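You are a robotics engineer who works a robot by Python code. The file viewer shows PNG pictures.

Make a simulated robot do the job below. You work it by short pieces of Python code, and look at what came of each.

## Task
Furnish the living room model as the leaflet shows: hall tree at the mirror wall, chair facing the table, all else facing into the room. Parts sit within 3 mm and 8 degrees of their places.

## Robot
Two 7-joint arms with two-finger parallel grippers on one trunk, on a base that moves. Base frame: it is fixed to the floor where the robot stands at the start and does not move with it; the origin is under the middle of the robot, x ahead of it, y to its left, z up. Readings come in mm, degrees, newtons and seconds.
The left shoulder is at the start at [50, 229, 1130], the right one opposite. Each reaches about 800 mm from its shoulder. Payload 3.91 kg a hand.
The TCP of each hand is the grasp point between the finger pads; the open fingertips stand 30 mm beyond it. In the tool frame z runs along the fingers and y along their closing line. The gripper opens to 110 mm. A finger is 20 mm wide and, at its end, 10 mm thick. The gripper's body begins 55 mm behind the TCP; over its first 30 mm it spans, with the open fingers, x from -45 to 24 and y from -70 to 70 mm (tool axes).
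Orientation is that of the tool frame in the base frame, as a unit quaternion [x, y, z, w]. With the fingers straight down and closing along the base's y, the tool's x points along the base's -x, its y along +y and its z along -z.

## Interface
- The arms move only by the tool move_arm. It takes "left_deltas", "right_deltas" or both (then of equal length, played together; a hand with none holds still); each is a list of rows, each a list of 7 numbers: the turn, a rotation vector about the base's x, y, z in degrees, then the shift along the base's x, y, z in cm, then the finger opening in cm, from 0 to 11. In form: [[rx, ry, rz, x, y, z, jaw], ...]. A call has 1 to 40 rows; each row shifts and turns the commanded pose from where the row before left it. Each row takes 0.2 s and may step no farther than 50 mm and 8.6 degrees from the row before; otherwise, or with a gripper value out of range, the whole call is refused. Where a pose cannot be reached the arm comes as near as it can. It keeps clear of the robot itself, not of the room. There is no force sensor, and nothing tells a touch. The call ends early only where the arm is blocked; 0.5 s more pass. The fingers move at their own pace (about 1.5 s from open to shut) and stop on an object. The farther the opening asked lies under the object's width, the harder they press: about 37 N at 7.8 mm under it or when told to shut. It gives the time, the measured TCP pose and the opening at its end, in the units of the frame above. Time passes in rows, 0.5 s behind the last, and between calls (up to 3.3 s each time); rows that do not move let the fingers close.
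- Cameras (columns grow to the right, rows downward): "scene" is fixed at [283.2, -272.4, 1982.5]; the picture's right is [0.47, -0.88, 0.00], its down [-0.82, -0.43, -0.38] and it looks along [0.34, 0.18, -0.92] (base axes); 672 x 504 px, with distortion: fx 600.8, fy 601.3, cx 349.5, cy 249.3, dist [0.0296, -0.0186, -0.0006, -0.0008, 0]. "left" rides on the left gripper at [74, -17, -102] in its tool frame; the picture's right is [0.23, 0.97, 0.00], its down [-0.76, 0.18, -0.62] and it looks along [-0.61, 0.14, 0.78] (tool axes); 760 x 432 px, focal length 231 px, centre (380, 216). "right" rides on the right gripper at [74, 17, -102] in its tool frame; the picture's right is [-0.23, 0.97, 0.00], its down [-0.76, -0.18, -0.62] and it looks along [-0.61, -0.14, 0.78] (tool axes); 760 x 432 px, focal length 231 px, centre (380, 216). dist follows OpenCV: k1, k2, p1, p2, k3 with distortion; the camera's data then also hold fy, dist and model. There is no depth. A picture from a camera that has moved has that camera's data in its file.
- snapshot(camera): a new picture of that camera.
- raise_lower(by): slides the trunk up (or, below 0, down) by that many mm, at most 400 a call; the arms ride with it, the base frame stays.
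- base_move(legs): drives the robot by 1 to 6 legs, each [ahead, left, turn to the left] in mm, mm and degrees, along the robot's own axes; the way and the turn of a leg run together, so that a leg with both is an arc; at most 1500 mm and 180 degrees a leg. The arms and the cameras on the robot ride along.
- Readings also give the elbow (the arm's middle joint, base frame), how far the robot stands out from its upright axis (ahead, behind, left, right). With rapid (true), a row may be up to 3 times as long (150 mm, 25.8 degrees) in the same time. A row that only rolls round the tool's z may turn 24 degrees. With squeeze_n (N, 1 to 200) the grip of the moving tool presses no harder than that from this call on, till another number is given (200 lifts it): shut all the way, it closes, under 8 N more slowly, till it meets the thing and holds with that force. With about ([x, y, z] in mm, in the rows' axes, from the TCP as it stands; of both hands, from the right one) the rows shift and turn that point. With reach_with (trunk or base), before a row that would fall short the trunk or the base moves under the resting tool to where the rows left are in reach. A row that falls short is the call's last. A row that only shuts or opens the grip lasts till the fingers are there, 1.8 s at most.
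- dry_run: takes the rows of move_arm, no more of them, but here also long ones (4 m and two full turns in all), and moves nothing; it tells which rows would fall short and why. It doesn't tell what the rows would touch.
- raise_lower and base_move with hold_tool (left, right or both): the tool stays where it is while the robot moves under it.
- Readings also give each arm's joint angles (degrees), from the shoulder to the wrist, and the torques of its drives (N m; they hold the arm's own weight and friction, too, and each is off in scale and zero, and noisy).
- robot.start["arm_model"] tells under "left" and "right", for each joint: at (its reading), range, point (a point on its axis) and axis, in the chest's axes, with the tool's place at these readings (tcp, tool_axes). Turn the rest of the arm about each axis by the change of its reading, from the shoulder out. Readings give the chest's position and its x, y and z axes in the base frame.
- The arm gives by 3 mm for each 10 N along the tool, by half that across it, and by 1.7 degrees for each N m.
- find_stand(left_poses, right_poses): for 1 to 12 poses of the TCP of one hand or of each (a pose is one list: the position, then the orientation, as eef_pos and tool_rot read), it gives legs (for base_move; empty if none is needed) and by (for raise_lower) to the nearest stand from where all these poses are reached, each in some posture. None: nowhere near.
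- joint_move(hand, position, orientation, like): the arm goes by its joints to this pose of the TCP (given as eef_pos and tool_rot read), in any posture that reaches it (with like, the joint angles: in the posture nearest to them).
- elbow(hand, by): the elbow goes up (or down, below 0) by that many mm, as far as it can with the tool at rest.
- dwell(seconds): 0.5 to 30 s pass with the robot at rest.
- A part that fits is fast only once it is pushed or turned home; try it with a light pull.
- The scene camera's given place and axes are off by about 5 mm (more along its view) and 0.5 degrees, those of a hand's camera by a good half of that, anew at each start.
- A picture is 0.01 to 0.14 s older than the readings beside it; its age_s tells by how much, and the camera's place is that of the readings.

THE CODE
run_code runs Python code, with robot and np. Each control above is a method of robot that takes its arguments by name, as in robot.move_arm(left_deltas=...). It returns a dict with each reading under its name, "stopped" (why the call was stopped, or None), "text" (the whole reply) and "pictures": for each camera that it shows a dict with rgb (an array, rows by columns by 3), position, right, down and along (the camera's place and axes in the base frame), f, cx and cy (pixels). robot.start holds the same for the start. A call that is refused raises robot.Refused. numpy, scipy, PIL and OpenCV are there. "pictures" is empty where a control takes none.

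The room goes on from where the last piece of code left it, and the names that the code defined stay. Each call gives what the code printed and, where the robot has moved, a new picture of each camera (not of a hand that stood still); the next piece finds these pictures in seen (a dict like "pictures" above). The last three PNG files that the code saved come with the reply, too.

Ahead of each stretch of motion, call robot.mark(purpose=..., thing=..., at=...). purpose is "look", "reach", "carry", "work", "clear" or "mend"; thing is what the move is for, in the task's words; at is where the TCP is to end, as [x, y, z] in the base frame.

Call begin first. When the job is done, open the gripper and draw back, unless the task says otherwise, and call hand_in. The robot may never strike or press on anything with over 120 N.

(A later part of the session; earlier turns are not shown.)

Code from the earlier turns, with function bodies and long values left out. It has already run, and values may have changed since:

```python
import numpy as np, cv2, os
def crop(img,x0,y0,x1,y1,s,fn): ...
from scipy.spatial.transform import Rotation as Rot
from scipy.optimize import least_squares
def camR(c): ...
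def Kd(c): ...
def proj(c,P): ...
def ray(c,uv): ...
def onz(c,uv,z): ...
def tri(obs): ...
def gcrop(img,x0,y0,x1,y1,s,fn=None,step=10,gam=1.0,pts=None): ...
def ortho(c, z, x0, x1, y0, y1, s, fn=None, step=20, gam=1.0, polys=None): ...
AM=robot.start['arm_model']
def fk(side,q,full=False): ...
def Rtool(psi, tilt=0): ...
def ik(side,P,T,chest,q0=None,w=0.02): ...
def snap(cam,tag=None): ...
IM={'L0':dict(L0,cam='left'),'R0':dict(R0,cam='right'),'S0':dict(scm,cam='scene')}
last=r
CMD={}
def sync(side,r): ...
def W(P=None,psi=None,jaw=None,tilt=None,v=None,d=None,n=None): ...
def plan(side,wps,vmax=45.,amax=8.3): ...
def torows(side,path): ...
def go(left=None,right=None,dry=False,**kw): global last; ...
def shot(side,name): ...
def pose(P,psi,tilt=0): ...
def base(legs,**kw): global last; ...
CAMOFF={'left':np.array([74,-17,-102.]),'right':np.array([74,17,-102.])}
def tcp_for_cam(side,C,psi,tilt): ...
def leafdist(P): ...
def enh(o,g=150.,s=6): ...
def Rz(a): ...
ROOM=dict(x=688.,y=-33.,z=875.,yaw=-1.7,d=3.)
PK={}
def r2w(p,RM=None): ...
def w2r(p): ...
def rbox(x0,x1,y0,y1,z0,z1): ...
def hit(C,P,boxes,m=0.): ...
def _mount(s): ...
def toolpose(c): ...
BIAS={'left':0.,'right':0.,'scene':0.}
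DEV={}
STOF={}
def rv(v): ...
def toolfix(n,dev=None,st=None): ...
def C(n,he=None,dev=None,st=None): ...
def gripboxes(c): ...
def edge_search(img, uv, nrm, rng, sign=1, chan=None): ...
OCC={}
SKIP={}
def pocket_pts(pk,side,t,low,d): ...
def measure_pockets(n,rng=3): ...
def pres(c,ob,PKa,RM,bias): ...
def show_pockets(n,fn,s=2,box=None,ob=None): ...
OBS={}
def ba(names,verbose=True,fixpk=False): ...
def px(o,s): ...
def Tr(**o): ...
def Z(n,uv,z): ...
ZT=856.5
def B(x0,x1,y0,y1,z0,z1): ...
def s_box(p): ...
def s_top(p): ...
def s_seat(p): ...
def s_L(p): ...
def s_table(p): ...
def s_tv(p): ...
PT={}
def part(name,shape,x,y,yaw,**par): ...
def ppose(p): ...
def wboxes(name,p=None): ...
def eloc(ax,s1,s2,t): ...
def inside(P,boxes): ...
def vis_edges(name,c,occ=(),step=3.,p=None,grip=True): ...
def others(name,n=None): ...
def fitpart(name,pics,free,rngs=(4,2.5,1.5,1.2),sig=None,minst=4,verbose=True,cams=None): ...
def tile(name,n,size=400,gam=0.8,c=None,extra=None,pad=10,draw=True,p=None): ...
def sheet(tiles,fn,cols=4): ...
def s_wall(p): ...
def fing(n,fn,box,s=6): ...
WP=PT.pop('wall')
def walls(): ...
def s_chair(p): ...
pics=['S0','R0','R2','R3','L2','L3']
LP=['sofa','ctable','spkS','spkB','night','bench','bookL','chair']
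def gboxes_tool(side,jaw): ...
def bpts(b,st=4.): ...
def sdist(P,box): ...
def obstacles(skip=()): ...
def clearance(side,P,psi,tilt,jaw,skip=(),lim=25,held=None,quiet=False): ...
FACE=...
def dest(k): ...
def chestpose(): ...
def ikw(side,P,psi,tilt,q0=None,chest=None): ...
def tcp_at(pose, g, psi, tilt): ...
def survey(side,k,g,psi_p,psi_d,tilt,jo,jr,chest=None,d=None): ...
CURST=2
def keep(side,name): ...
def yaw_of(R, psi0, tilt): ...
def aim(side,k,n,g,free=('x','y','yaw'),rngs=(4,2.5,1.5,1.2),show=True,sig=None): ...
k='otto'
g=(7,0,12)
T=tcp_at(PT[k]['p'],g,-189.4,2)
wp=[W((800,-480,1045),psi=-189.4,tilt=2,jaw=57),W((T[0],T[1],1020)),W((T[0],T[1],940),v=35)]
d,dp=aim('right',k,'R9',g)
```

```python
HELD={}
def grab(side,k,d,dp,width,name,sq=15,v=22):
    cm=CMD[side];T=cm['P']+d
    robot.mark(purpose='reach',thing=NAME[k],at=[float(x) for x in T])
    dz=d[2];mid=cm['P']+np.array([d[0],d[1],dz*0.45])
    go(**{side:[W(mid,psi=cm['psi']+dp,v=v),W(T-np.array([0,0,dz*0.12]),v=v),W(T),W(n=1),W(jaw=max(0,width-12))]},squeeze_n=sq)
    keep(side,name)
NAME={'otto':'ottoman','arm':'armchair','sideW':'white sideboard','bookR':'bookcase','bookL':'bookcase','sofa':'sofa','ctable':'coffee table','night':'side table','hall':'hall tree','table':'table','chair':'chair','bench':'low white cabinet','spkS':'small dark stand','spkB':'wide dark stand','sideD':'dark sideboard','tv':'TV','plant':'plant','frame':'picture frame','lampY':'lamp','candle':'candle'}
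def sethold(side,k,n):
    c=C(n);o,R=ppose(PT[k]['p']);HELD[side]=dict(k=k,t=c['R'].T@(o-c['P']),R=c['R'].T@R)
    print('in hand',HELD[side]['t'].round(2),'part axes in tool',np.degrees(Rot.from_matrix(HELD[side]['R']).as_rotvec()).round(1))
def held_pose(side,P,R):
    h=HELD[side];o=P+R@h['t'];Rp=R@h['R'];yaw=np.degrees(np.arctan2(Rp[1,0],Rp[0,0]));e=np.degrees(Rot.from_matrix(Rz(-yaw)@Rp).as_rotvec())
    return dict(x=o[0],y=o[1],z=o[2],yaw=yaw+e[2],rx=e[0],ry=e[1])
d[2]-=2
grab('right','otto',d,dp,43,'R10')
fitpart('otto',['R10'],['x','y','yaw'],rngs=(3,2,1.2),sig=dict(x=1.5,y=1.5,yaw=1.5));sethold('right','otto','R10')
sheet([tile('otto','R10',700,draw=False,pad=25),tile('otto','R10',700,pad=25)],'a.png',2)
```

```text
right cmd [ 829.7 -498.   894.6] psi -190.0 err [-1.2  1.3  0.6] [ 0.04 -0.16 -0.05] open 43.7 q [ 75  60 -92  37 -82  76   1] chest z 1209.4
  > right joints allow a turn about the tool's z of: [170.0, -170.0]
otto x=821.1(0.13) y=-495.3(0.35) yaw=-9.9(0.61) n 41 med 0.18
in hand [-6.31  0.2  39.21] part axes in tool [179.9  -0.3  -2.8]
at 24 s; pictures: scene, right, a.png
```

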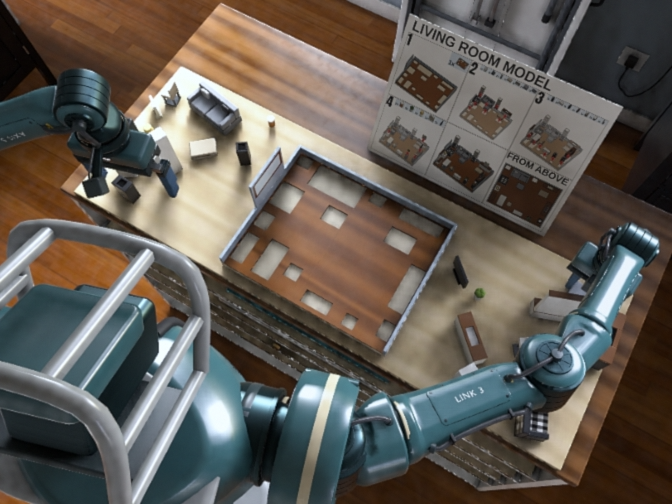

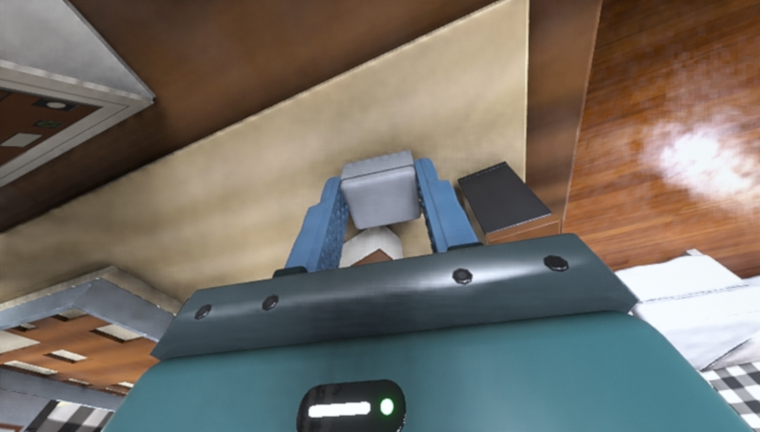

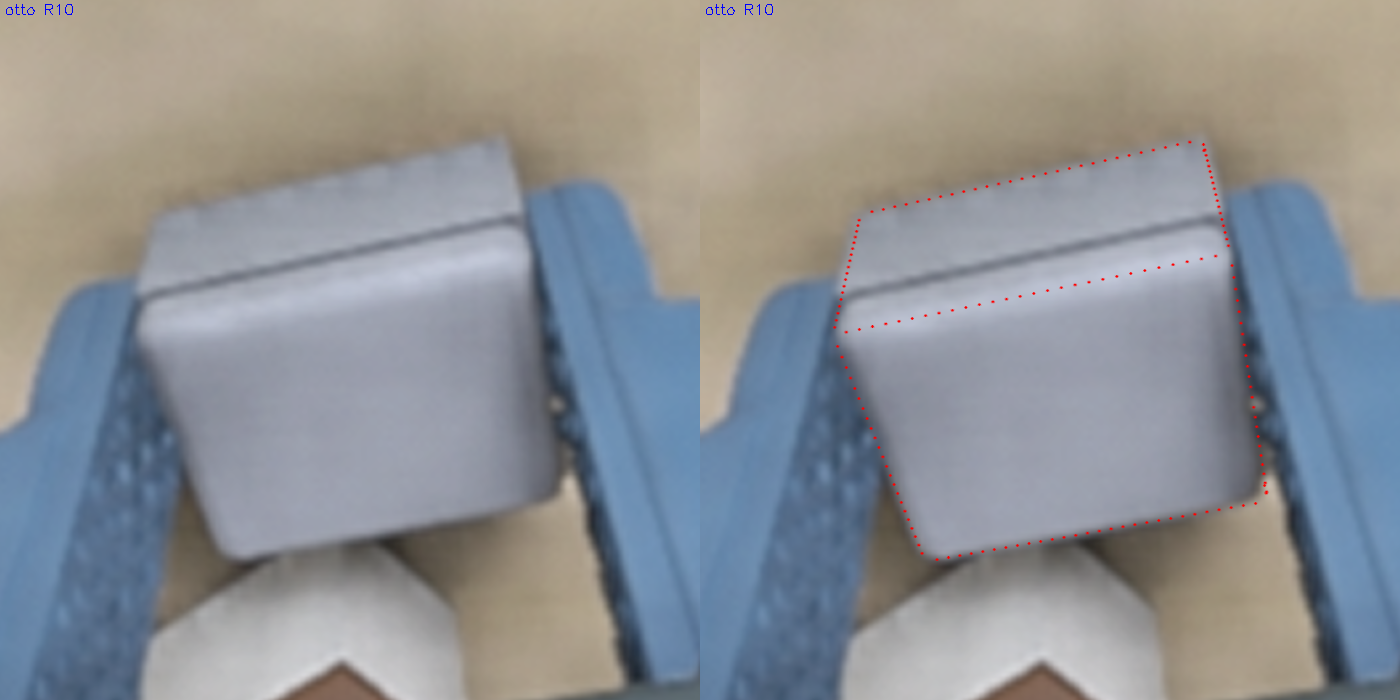

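```python
FILLED=set()
def target(side,d,psi0,tilt0):
    def f(v):
        R=Rtool(v[0],v[1]);Rp=R@HELD[side]['R'];return np.degrees(Rot.from_matrix(ppose(d)[1].T@Rp).as_rotvec())
    v=least_squares(f,[psi0,tilt0]).x
    return np.array([d['x'],d['y'],d['z']])-Rtool(*v)@HELD[side]['t'],float(v[0]),float(v[1])
def heldpts(side):
    k=HELD[side]['k'];return np.vstack([bpts(b) for b in PT[k]['shape'](PT[k]['p'])])@HELD[side]['R'].T+HELD[side]['t']
def checkpath(side,wps,skip=(),held=False,lim=15):
    worst={};h=heldpts(side) if held else None;pa=plan(side,wps);prev=(CMD[side]['P'],CMD[side]['psi'],CMD[side]['tilt'],CMD[side]['jaw'])
    for i,cur in enumerate(pa):
        for a in (.5,1):
            P,psi,tilt,jaw=[x*(1-a)+y*a for x,y in zip(prev,cur)]
            if held: jaw=last[side+'_opening']
            for k,v in clearance(side,P,psi,tilt,jaw,skip,lim,h,True).items():
                if v[0]<worst.get(k,(1e9,))[0]: worst[k]=v+(i+1,)
        prev=cur
    print('path',len(pa),'rows',sorted(worst.items(),key=lambda t:t[1][0]));return worst
def localize(n,side=None,rngs=(3,2,1.3)):
    SKIP[n]=set(FILLED);DEV.setdefault(n,np.zeros(6));sig=np.array([.7,.7,.7,.08,.08,.08]);s=IM[n]['cam']
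    for rng in rngs:
        c=C(n)
        if side in HELD: PT[HELD[side]['k']]['p'].update(held_pose(side,c['P'],c['R']))
        OCC[n]=[b for k in PT for b in wboxes(k)]
        ob=measure_pockets(n,rng);PKa=np.array(list(PK.values()))
        if len(ob)<3: break
        def f(v):
            r=pres(C(n,dev=v),ob,PKa,ROOM,BIAS[s])/.5
            return np.r_[np.sign(r)*np.sqrt(np.log1p((r/.8)**2))*.8 if rng<2.5 else np.sign(r)*np.sqrt(np.log1p((r/3)**2))*3,v/sig]
        r=least_squares(f,DEV[n]);DEV[n]=r.x
    OBS[n]=ob;OCC[n]=[];c=C(n)
    if side in HELD: PT[HELD[side]['k']]['p'].update(held_pose(side,c['P'],c['R']))
    IM[n]['state']={k:{a:PT[k]['p'][a] for a in('x','y','z','yaw','rx','ry')} for k in PT}
    print('loc',n,len(ob),'dev',DEV[n].round(2),'med %.2f'%(np.median(np.abs(pres(c,ob,PKa,ROOM,BIAS[s]))) if len(ob) else -1),'tool-cmd',(c['P']-IM[n]['cmdP']).round(2))
def pocket_poly(k,z=0):
    pk=PK[k];return r2w([[pk[0]+a*pk[2]/2,pk[1]+b*pk[3]/2,z] for a,b in ((1,1),(1,-1),(-1,-1),(-1,1))])
def offset(k,d=None):
    p=PT[k]['p'];d=d or dest(k);e=(np.array([p['x']-d['x'],p['y']-d['y'],p['z']-d['z']]))
    print(k,'off',e.round(2),'yaw %.2f'%((p['yaw']-d['yaw']+90)%180-90),'tilt %.2f %.2f'%(p['rx'],p['ry']));return e
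def viewplace(k,n,fn='a.png',extra=None,pad=25,gam=.8):
    ex=extra if extra is not None else [pocket_poly(k)]
    sheet([tile(k,n,750,draw=False,pad=pad,gam=gam),tile(k,n,750,pad=pad,extra=ex,gam=gam)],fn,2)
def carry(side,k,via,psi0,h=9,d=None,off=(0,0,0),dry=False,top=30):
    d=d or dest(k);T,psi,tilt=target(side,d,psi0,CMD[side]['tilt']);T=T-np.array(off)
    wp=[]
    for w in via:
        w=dict(w)
        if w['psi']=='end': w['psi']=psi
        wp.append(w)
    wp+=[W(T+[0,0,h+top],psi=psi,tilt=tilt),W(T+[0,0,h+6],v=25),W(T+[0,0,h])]
    print('target',T.round(1),round(psi,1),round(tilt,2));checkpath(side,wp,skip=[k],held=True);go(**{side:wp},dry=True)
    return wp,T
wp,T=carry('right','otto',[W(d=(0,0,15)),W((832,-495,960),v=35),W((828,-400,985),psi=-188),W((755,-50,975),psi='end')],-182,off=(-.8,.6,1.8))
robot.mark(purpose='carry',thing='ottoman',at=[float(x) for x in T])
go(right=wp);keep('right','R11');localize('R11','right');offset('otto')
fitpart('otto',['R11'],['x','y','yaw'],rngs=(2,1.2),sig=dict(x=.5,y=.5,yaw=.5));offset('otto');viewplace('otto','R11')
```

```text
target [734.3   4.1 907.6] -2.1 1.79
path 33 rows [('floor', (2.9, 'held', 33)), ('mat', (6.6, 'held', 1)), ('sideD', (13.5, 'fin+', 1)), ('hall', (14.1, 'upper', 1))]
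33 rows every row is in reach
right cmd [734.3   4.1 916.6] psi -2.1 err [0.6 0.4 3.8] [ 0.04  0.07 -0.2 ] open 43.8 q [  83   27  -98   84  -97   78 -104] chest z 1211.4
  > right joints allow a turn about the tool's z of: [280.0, -60.0]
loc R11 127 dev [-0.6  -1.05 -0.08 -0.08  0.02 -0.02] med 0.14 tool-cmd [0.33 0.39 3.92]
otto off [ 1.06 -0.28 11.1 ] yaw -0.13 tilt 0.01 -0.10
otto x=742.0(0.14) y=4.3(0.29) yaw=178.0(0.41) n 33 med 0.20
otto off [ 1.03 -0.37 11.1 ] yaw -0.11 tilt 0.01 -0.10
at 31 s; pictures: scene, right, a.png
```

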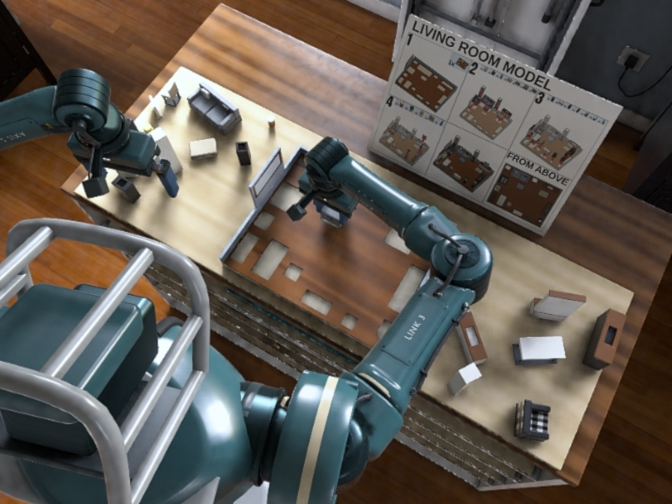

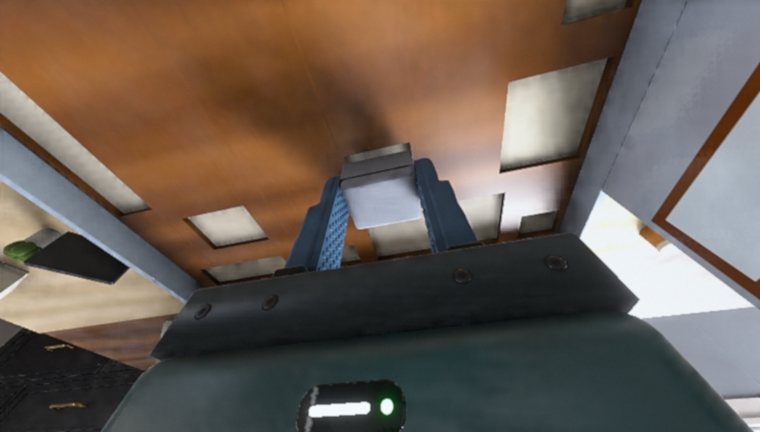

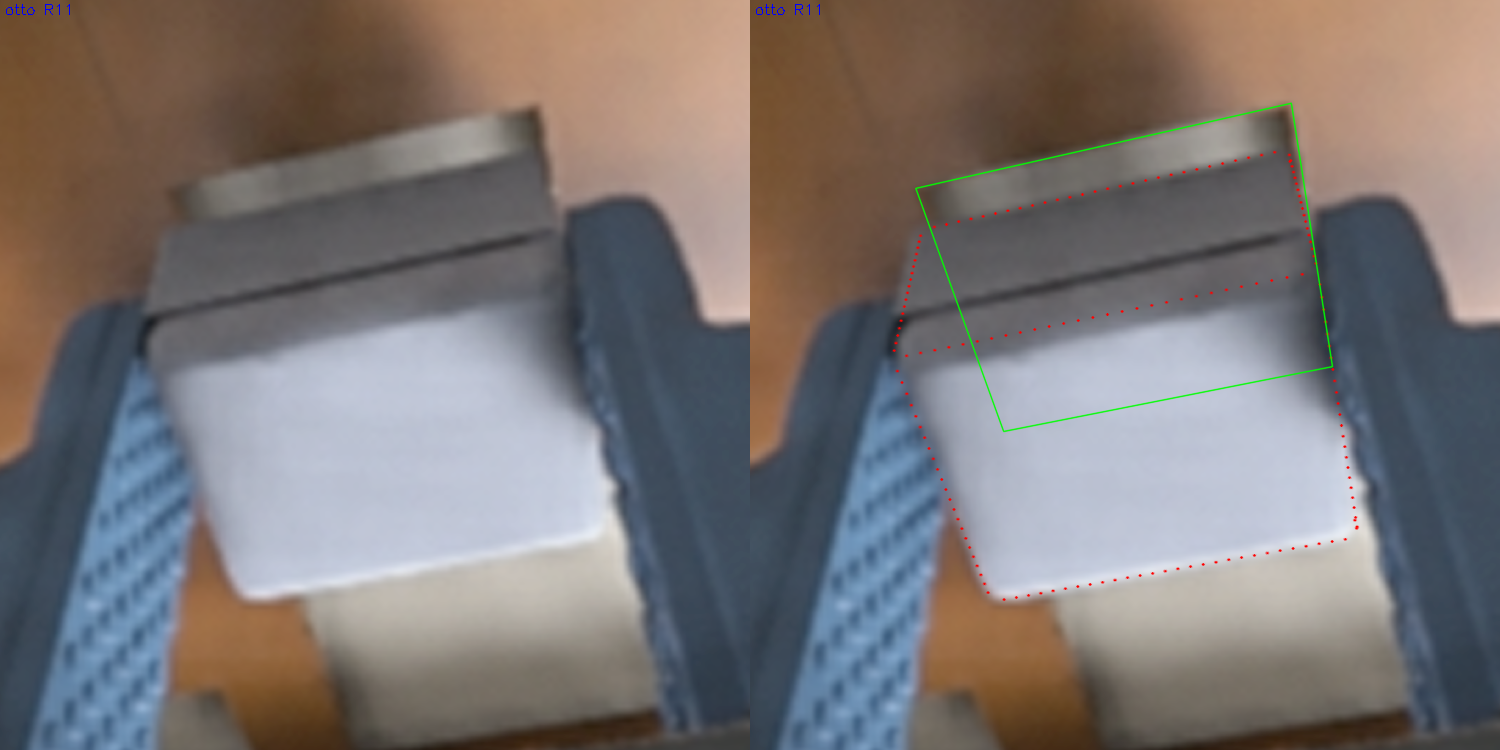

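```python
PT['otto']['p'].update(D=35.2,W=43.7);HELD['right']['t'][0]-=0.3
robot.mark(purpose='carry',thing='ottoman',at=[733.3,4.9,909.5])
go(right=[W(d=(-1.3,.35,-5.5),n=2)]);keep('right','R12');localize('R12','right');offset('otto')
viewplace('otto','R12')
```

```text
right cmd [733.    4.5 911.1] psi -2.1 err [-0.4  1.4  1.7] [ 0.04  0.07 -0.2 ] open 43.8 q [  82   26  -98   84  -97   77 -103] chest z 1211.4
  > right joints allow a turn about the tool's z of: [280.0, -60.0]
loc R12 116 dev [ 0.08 -0.22  1.06 -0.07  0.02  0.01] med 0.16 tool-cmd [-0.32  0.68  3.12]
otto off [-0.58  0.34  4.82] yaw -0.13 tilt 0.03 -0.08
at 32 s; pictures: scene, right, a.png
```

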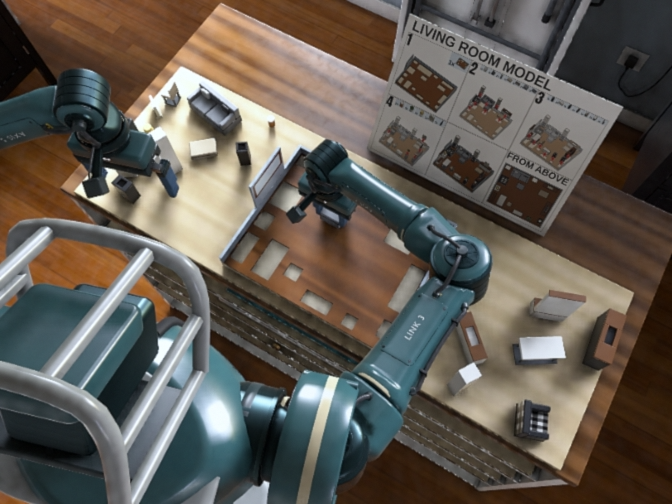

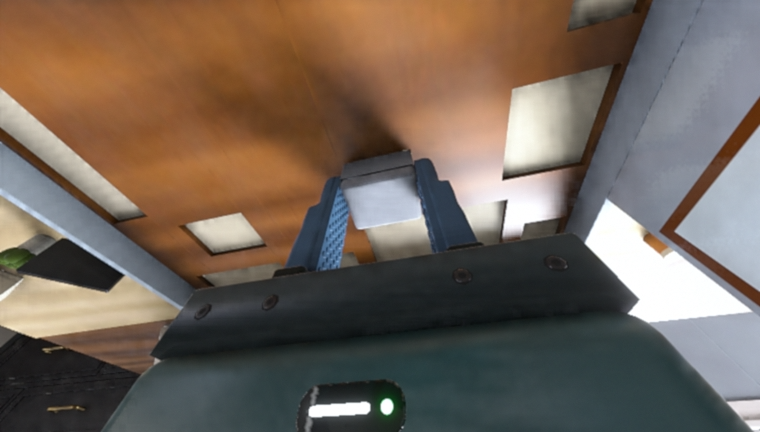

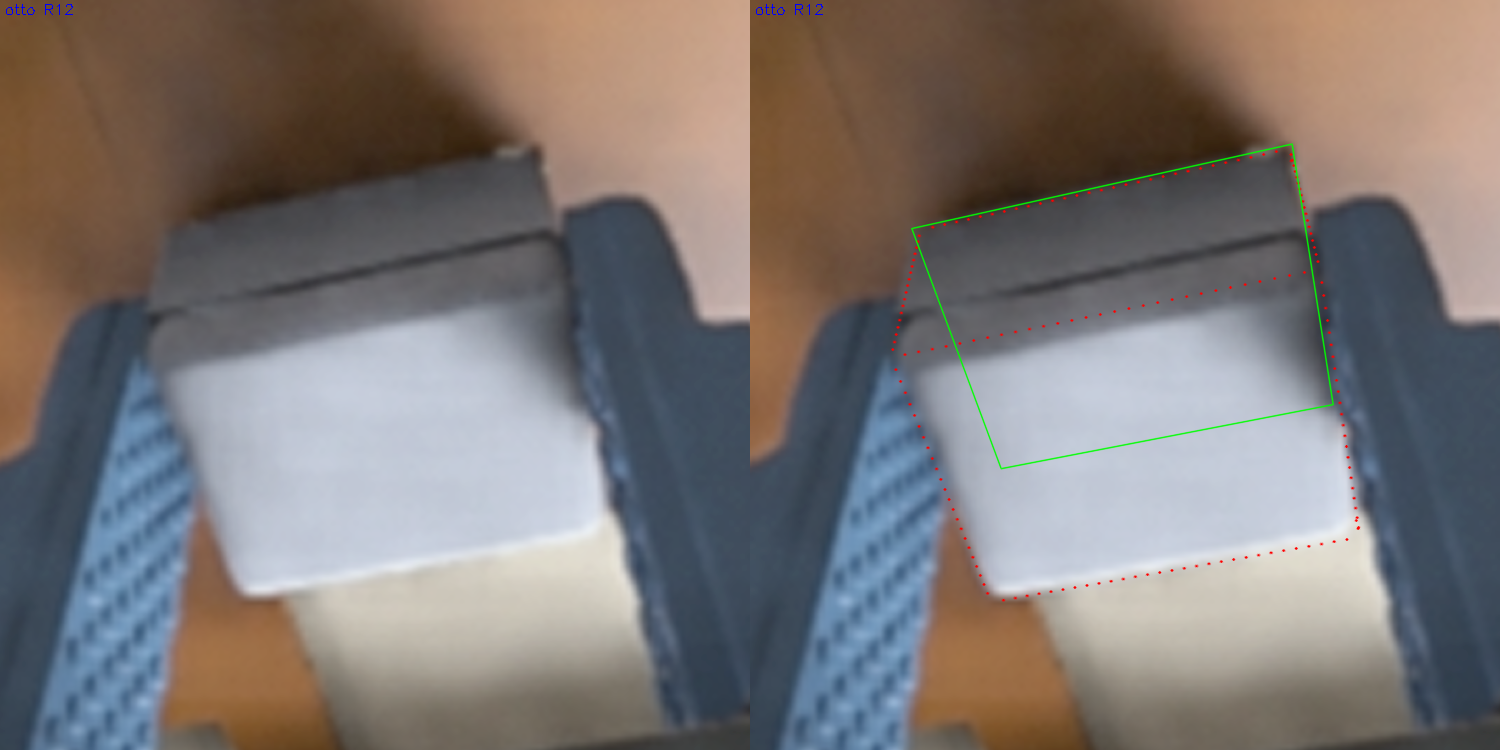

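```python
keep('right','R13');print(IM['R13']['position'],IM['R12']['position'],IM['R13']['age_s'],IM['R12']['age_s'],IM['R11']['age_s'])
localize('R13','right');offset('otto')
sheet([gcrop(IM[n]['rgb'],330,140,440,240,7) for n in ('R10','R11','R12','R13')],'a.png',2)
```

```text
[ 656.2   24.9 1013.2] [ 656.2   24.9 1013.2] 0.112 0.112 0.113
loc R13 116 dev [ 0.07 -0.23  1.06 -0.07  0.02  0.01] med 0.15 tool-cmd [-0.33  0.67  3.12]
otto off [-0.59  0.33  4.82] yaw -0.13 tilt 0.02 -0.08
at 32 s; pictures: a.png
```

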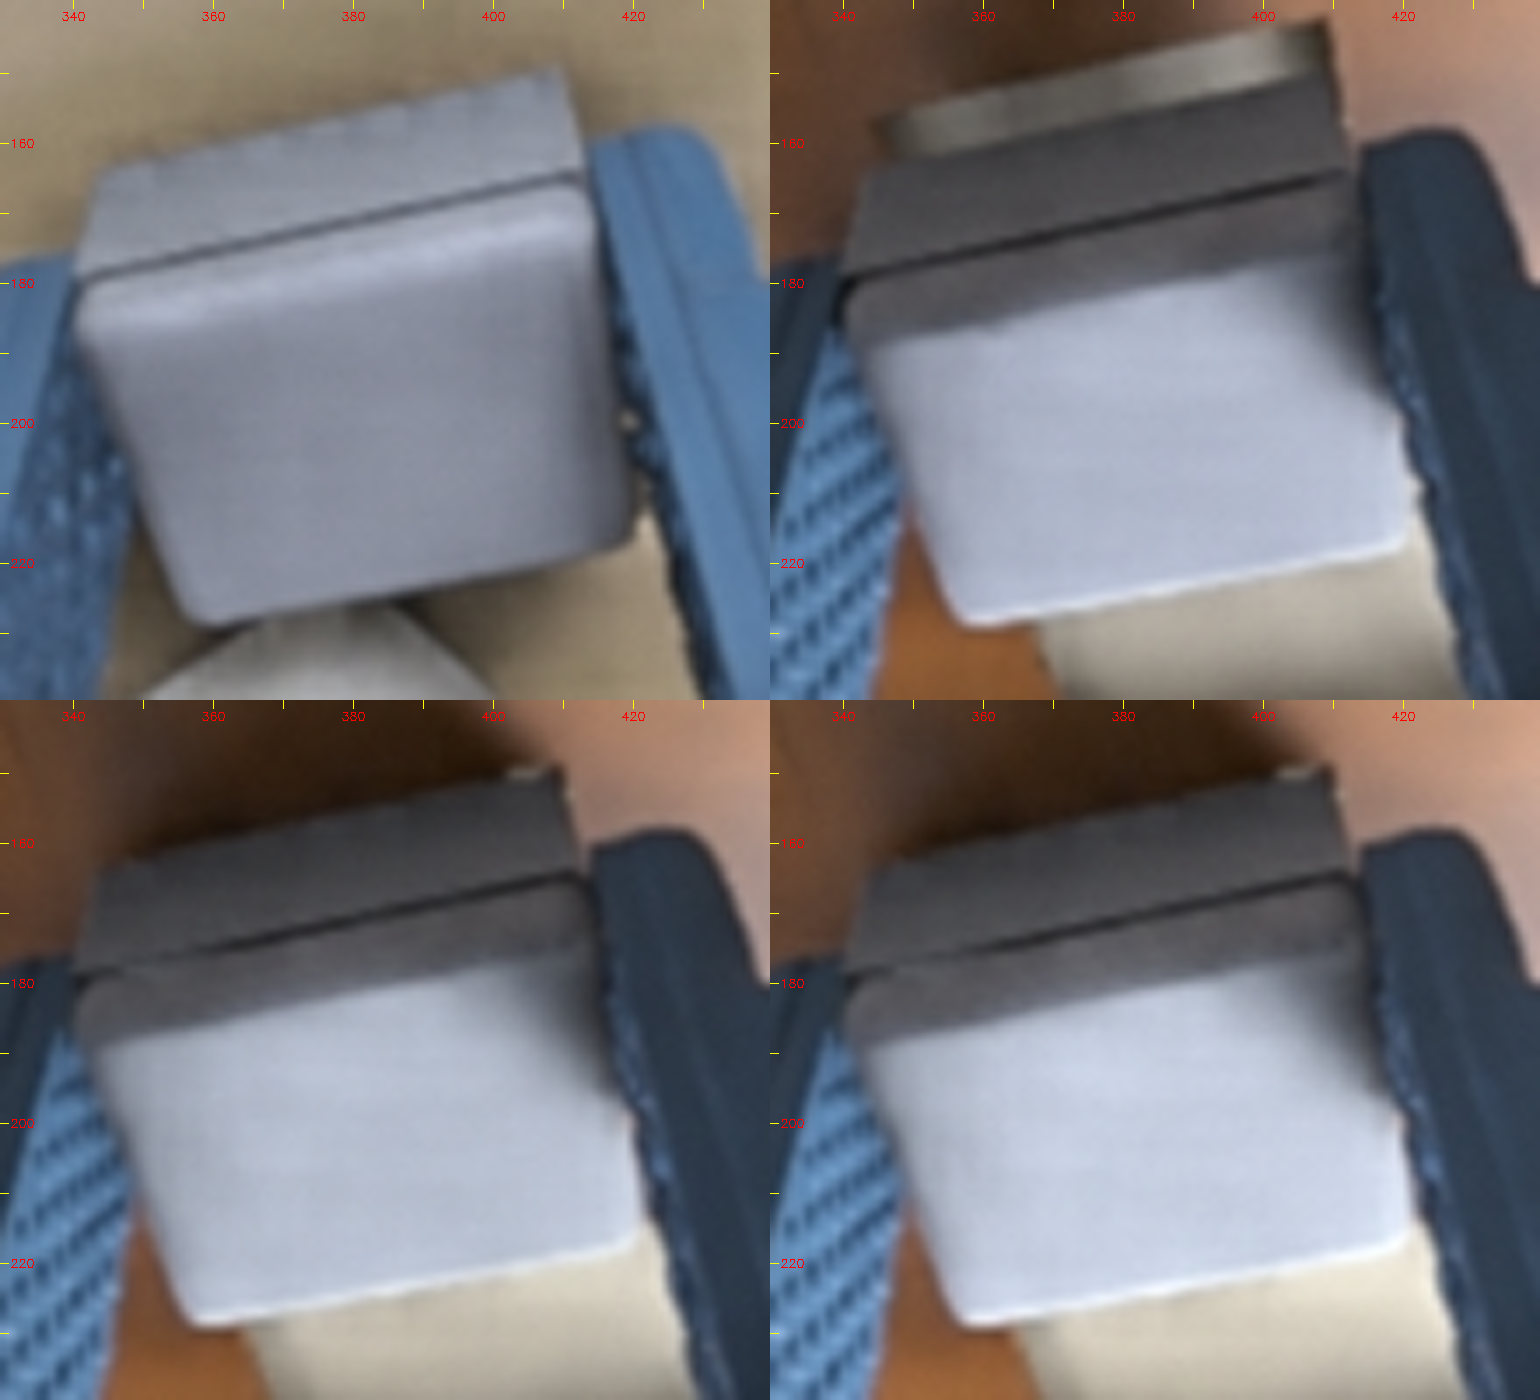

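```python
robot.mark(purpose='carry',thing='ottoman',at=[733.2,4.9,908.5])
go(right=[W(d=(.5,-.3,-.5)),W(d=(0,0,-5.3),n=2),W(n=1)]);keep('right','R14');localize('R14','right');offset('otto')
print(last['right_joint torques'])
viewplace('otto','R14')
```

```text
right cmd [733.5   4.2 905.3] psi -2.1 err [-0.4  1.   3.8] [-0.08 -0.04 -0.2 ] open 43.8 q [  82   26  -99   84  -98   77 -103] chest z 1211.4
  > right joints allow a turn about the tool's z of: [280.0, -60.0]
loc R14 116 dev [-0.52 -0.51  0.31 -0.09  0.07 -0.04] med 0.17 tool-cmd [-0.44  0.57  4.45]
otto off [-0.16 -0.12  0.35] yaw -0.17 tilt 0.08 -0.03
[13.17, 0.0, 5.23, 0.46, 0.06, -0.13, 0.01]
at 33 s; pictures: scene, right, a.png
```

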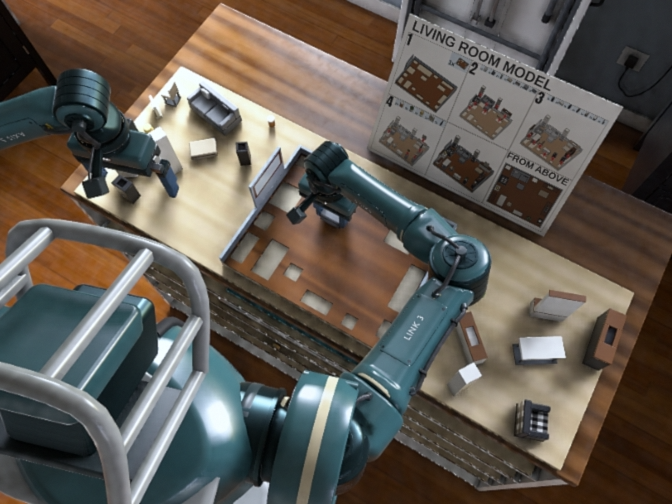

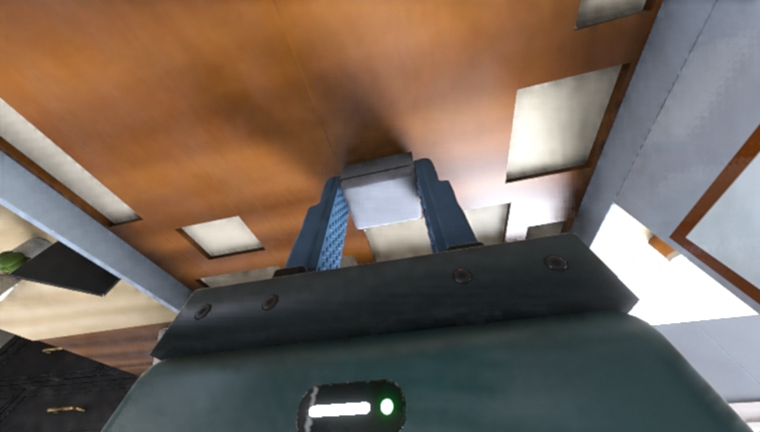

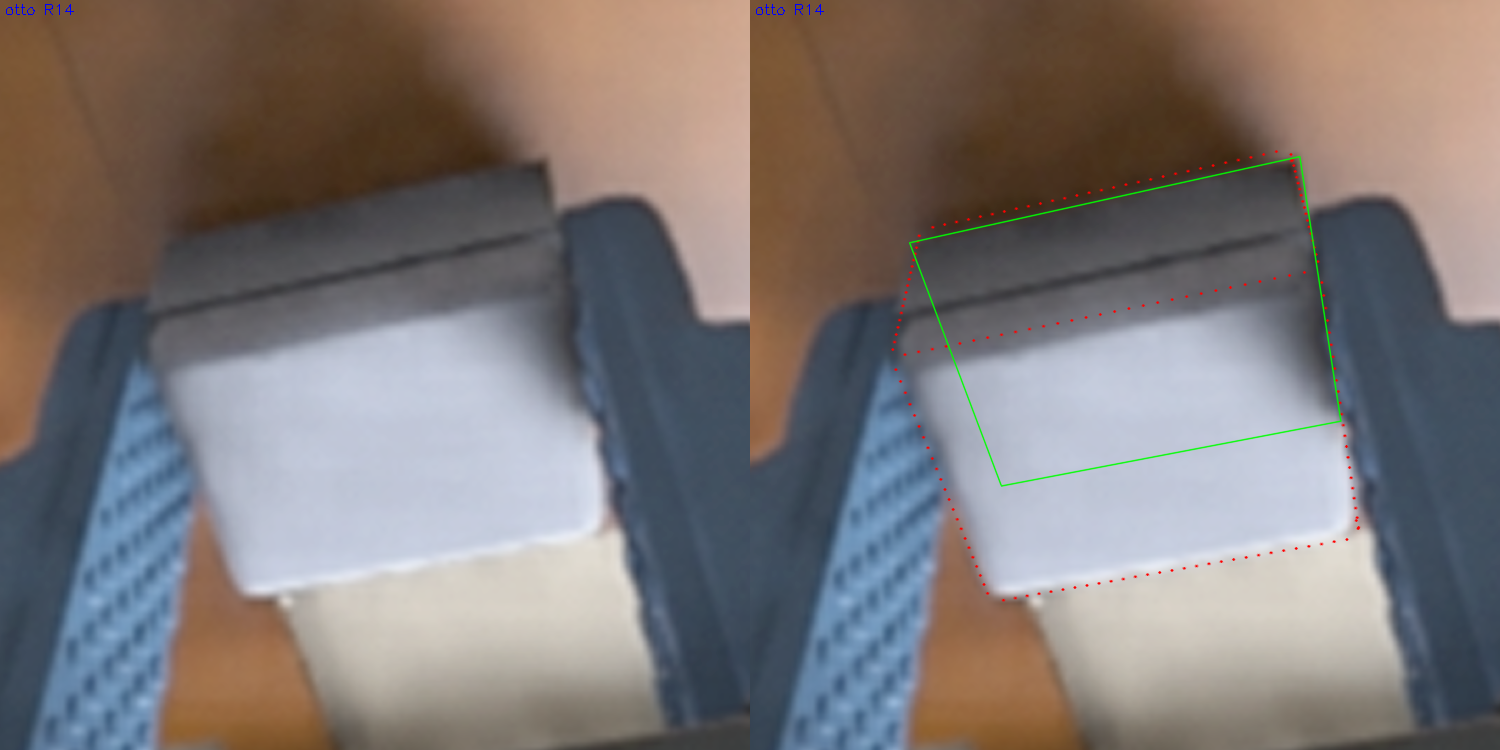

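```python
robot.mark(purpose='work',thing='ottoman',at=[733.2,4.9,909])
go(right=[W(d=(0,0,-4.5),n=3),W(n=1)]);keep('right','R15');localize('R15','right');offset('otto');print(last['right_joint torques'])
go(right=[W(d=(0,0,8.3),n=3),W(n=1)]);keep('right','R16');localize('R16','right');offset('otto');print(last['right_joint torques'])
sheet([gcrop(IM[n]['rgb'],330,140,440,240,7) for n in ('R13','R14','R15','R16')],'a.png',2)
```

```text
right cmd [733.5   4.2 900.8] psi -2.1 err [-0.4  1.1  8.2] [-0.08 -0.15 -0.2 ] open 43.8 q [  82   26  -99   84  -98   77 -103] chest z 1211.2
  > right joints allow a turn about the tool's z of: [280.0, -60.0]
loc R15 113 dev [-0.61 -0.54  0.32 -0.05  0.03 -0.04] med 0.15 tool-cmd [-0.55  0.63  8.87]
otto off [-0.17 -0.03  0.29] yaw -0.17 tilt 0.04 0.11
[10.23, -0.24, 3.53, 0.26, 0.03, -0.55, 0.07]
right cmd [733.5   4.2 909.1] psi -2.1 err [-0.9  2.9  2.7] [ 0.03 -0.16 -0.09] open 43.8 q [  82   26  -99   84  -98   77 -103] chest z 1210.2
  > right joints allow a turn about the tool's z of: [280.0, -60.0]
loc R16 114 dev [-0.18 -0.86  0.04 -0.09  0.02  0.01] med 0.15 tool-cmd [-0.84  1.27  2.39]
otto off [-0.49  0.66  2.11] yaw -0.08 tilt -0.02 0.08
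[13.91, -0.08, 6.47, 1.09, 0.47, 0.15, 0.13]
at 35 s; pictures: scene, a.png
```

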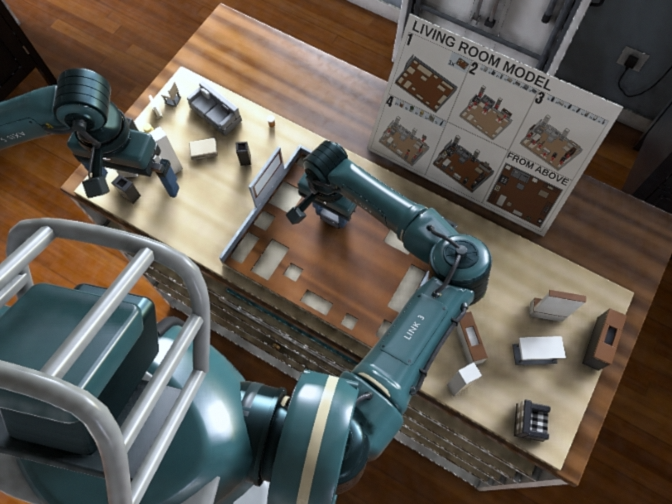

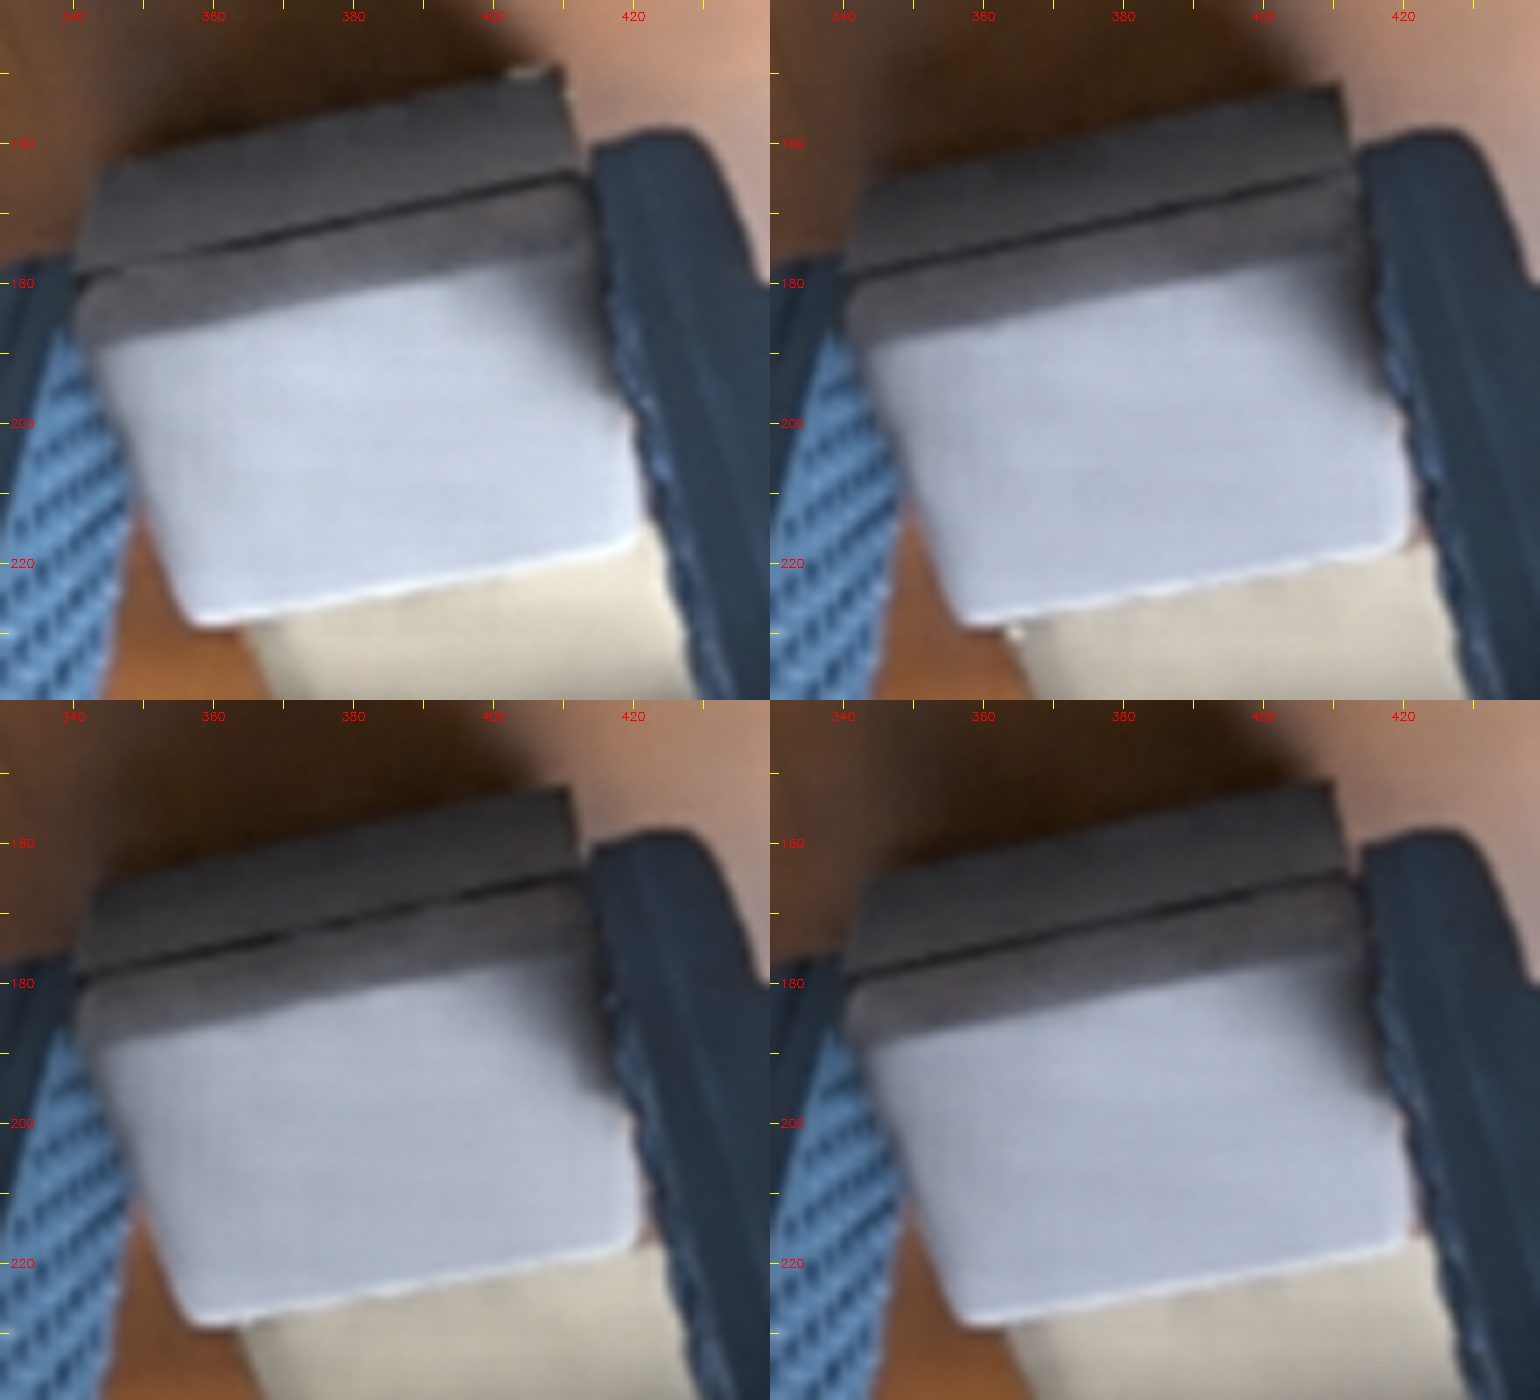

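```python
DEPTH=4.0
def dest(k):
    P=r2w([PK[k][0],PK[k][1],-DEPTH]);return dict(x=P[0],y=P[1],z=P[2],yaw=FACE[k]+ROOM['yaw'],rx=0.,ry=0.)
def release(side,by=8,up=45,d=None,pre=None):
    k=HELD[side]['k'];cm=CMD[side];w=last[side+'_opening']
    robot.mark(purpose='clear',thing=NAME[k],at=[float(x) for x in cm['P']+[0,0,up]])
    dd=d or dest(k);p=PT[k]['p']
    p.update(z=dd['z'],rx=0.,ry=0.);FILLED.add(k);HELD.pop(side)
    return (pre or [])+[W(jaw=w+by),W(d=(0,0,8)),W(d=(0,0,up-8),v=25)]
robot.mark(purpose='carry',thing='ottoman',at=[733.2,4.9,909])
go(right=[W(d=(.2,-.3,-3.2),n=2)])
wp=release('right');go(right=wp)
keep('right','R17');localize('R17');PT['otto']['p'].update(dest('otto'));fitpart('otto',['R17'],['x','y','yaw','z'],rngs=(2,1.2));offset('otto');PT['otto']['p'].update(dest('otto'));viewplace('otto','R17')
k='sideW';g=(0,5,30.5);T=tcp_at(PT[k]['p'],g,-136.8,0)
wp=[W((725,-80,1000),psi=-40,tilt=0),W((T[0]+15,T[1]+30,1010),psi=-125,jaw=42),W(T+[0,0,60],psi=-136.8),W(T+[0,0,35]),W(T+[0,0,32])]
checkpath('right',wp);go(right=wp,dry=True)
```

```text
right cmd [733.7   3.9 905.9] psi -2.1 err [-0.8  1.3  3.2] [ 0.03 -0.04 -0.09] open 43.8 q [  82   26  -99   84  -98   77 -103] chest z 1210.2
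  > right joints allow a turn about the tool's z of: [280.0, -60.0]
right cmd [733.7   3.9 950.9] psi -2.1 err [0.4 2.2 4. ] [ 0.03 -0.04 -0.09] open 51.2 q [  86   27  -96   86  -95   81 -103] chest z 1210.2
  > right joints allow a turn about the tool's z of: [270.0, -60.0]
loc R17 167 dev [-0.3  -0.04 -0.66 -0.02  0.02 -0.03] med 0.12 tool-cmd [-0.35  1.77  3.53]
otto x=740.6(0.38) y=5.0(0.10) yaw=178.1(0.41) z=870.5(0.59) n 60 med 0.08
otto off [-0.44  0.35 -0.2 ] yaw -0.02 tilt 0.00 0.00
path 20 rows []
20 rows every row is in reach
at 37 s; pictures: scene, right, a.png
```

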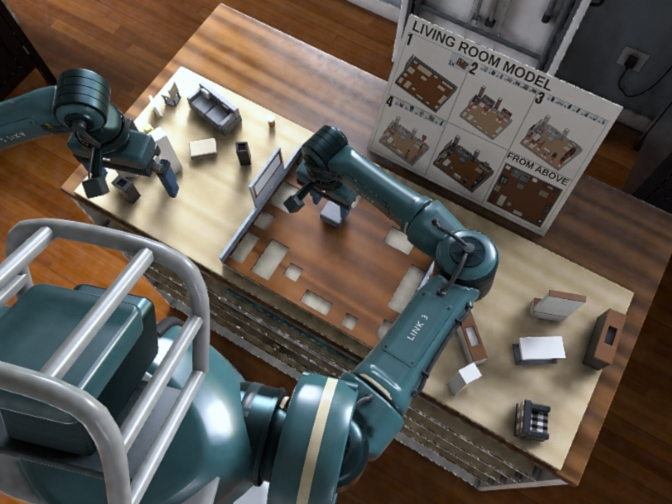

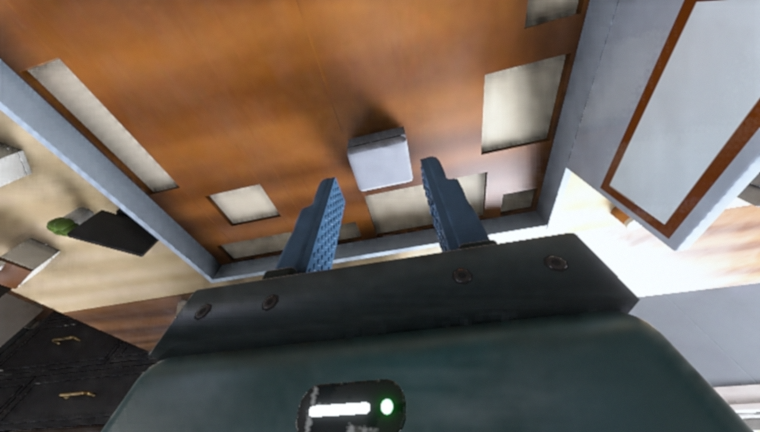

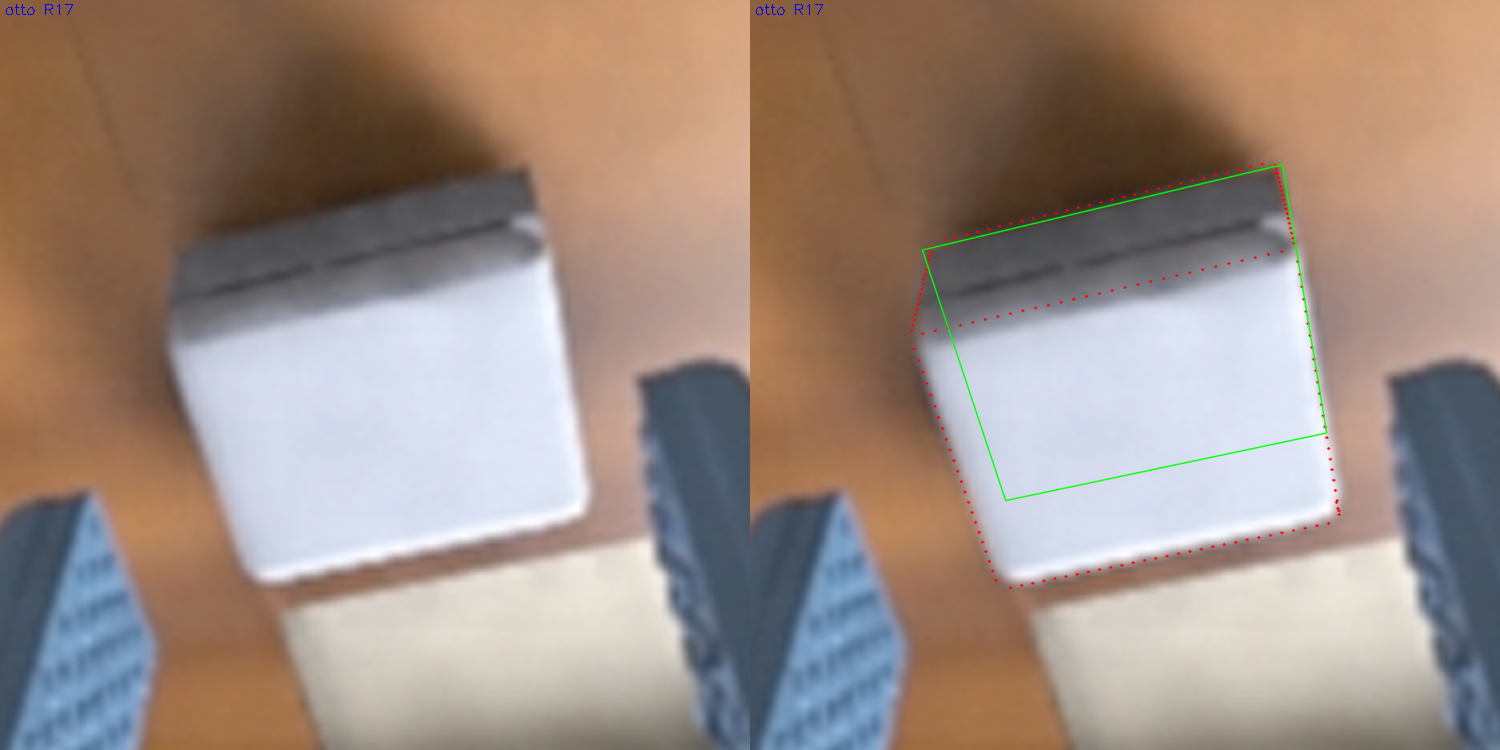

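```python
robot.mark(purpose='reach',thing='white sideboard',at=[float(x) for x in T])
go(right=wp)
names=['S0','L0','R0','L1','R1','L2','R2','L3','R3','R6','R7','R8','R12','R14','R17']
ba(names)
keep('right','R18');PT['sideW']['p'].update(H=44.5,D=27)
d,dp=aim('right','sideW','R18',g)
```

```text
right cmd [ 641.4 -339.3  949. ] psi -136.8 err [-0.4  2.   1.7] [ 0.32  0.13 -0.02] open 42.1 q [ 83  92 -97 119 -96  78   0] chest z 1209.2
  > right joints allow a turn about the tool's z of: [170.0, -170.0]
{'x': np.float64(692.89), 'y': np.float64(-33.57), 'z': np.float64(874.42), 'yaw': np.float64(-1.94), 'd': np.float64(4.53)} {'left': np.float64(-0.03), 'right': np.float64(-0.13), 'scene': np.float64(0.1)}
left [-1.22  1.71  0.33 -0.01 -0.03 -0.12] [1.08 0.88 1.76 0.08 0.08 0.12]
right [-2.24 -0.63 -0.49 -0.18  0.18 -0.25] [0.5  0.41 1.76 0.04 0.05 0.11]
scene [ 3.41  0.09  0.13 -0.1  -0.12  0.15] [3.61 3.83 3.14 0.18 0.18 0.13]
{0: array([ 0.61,  0.17, -0.02]), 1: array([-0.36, -0.22,  0.03]), 2: array([-0.,  0., -0.])}
S0:0.12 L0:0.08 R0:0.14 L1:0.14 R1:0.12 L2:0.10 R2:0.10 L3:0.10 R3:0.11 R6:0.12 R6t:0.22 R7t:0.11 R8:0.13 R8t:0.30 R12:0.07 R14:0.08 R17:0.06
sideW x=637.5(0.11) y=-343.0(0.11) yaw=-47.2(0.21) n 158 med 0.37
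tool [ 640.5 -337.4  950.6] -136.84 -> shift [  0.6  -2.3 -33.6] dpsi -0.33  tool-cmd [-0.9  1.9  1.6]
at 42 s; pictures: scene, right, a.png
```

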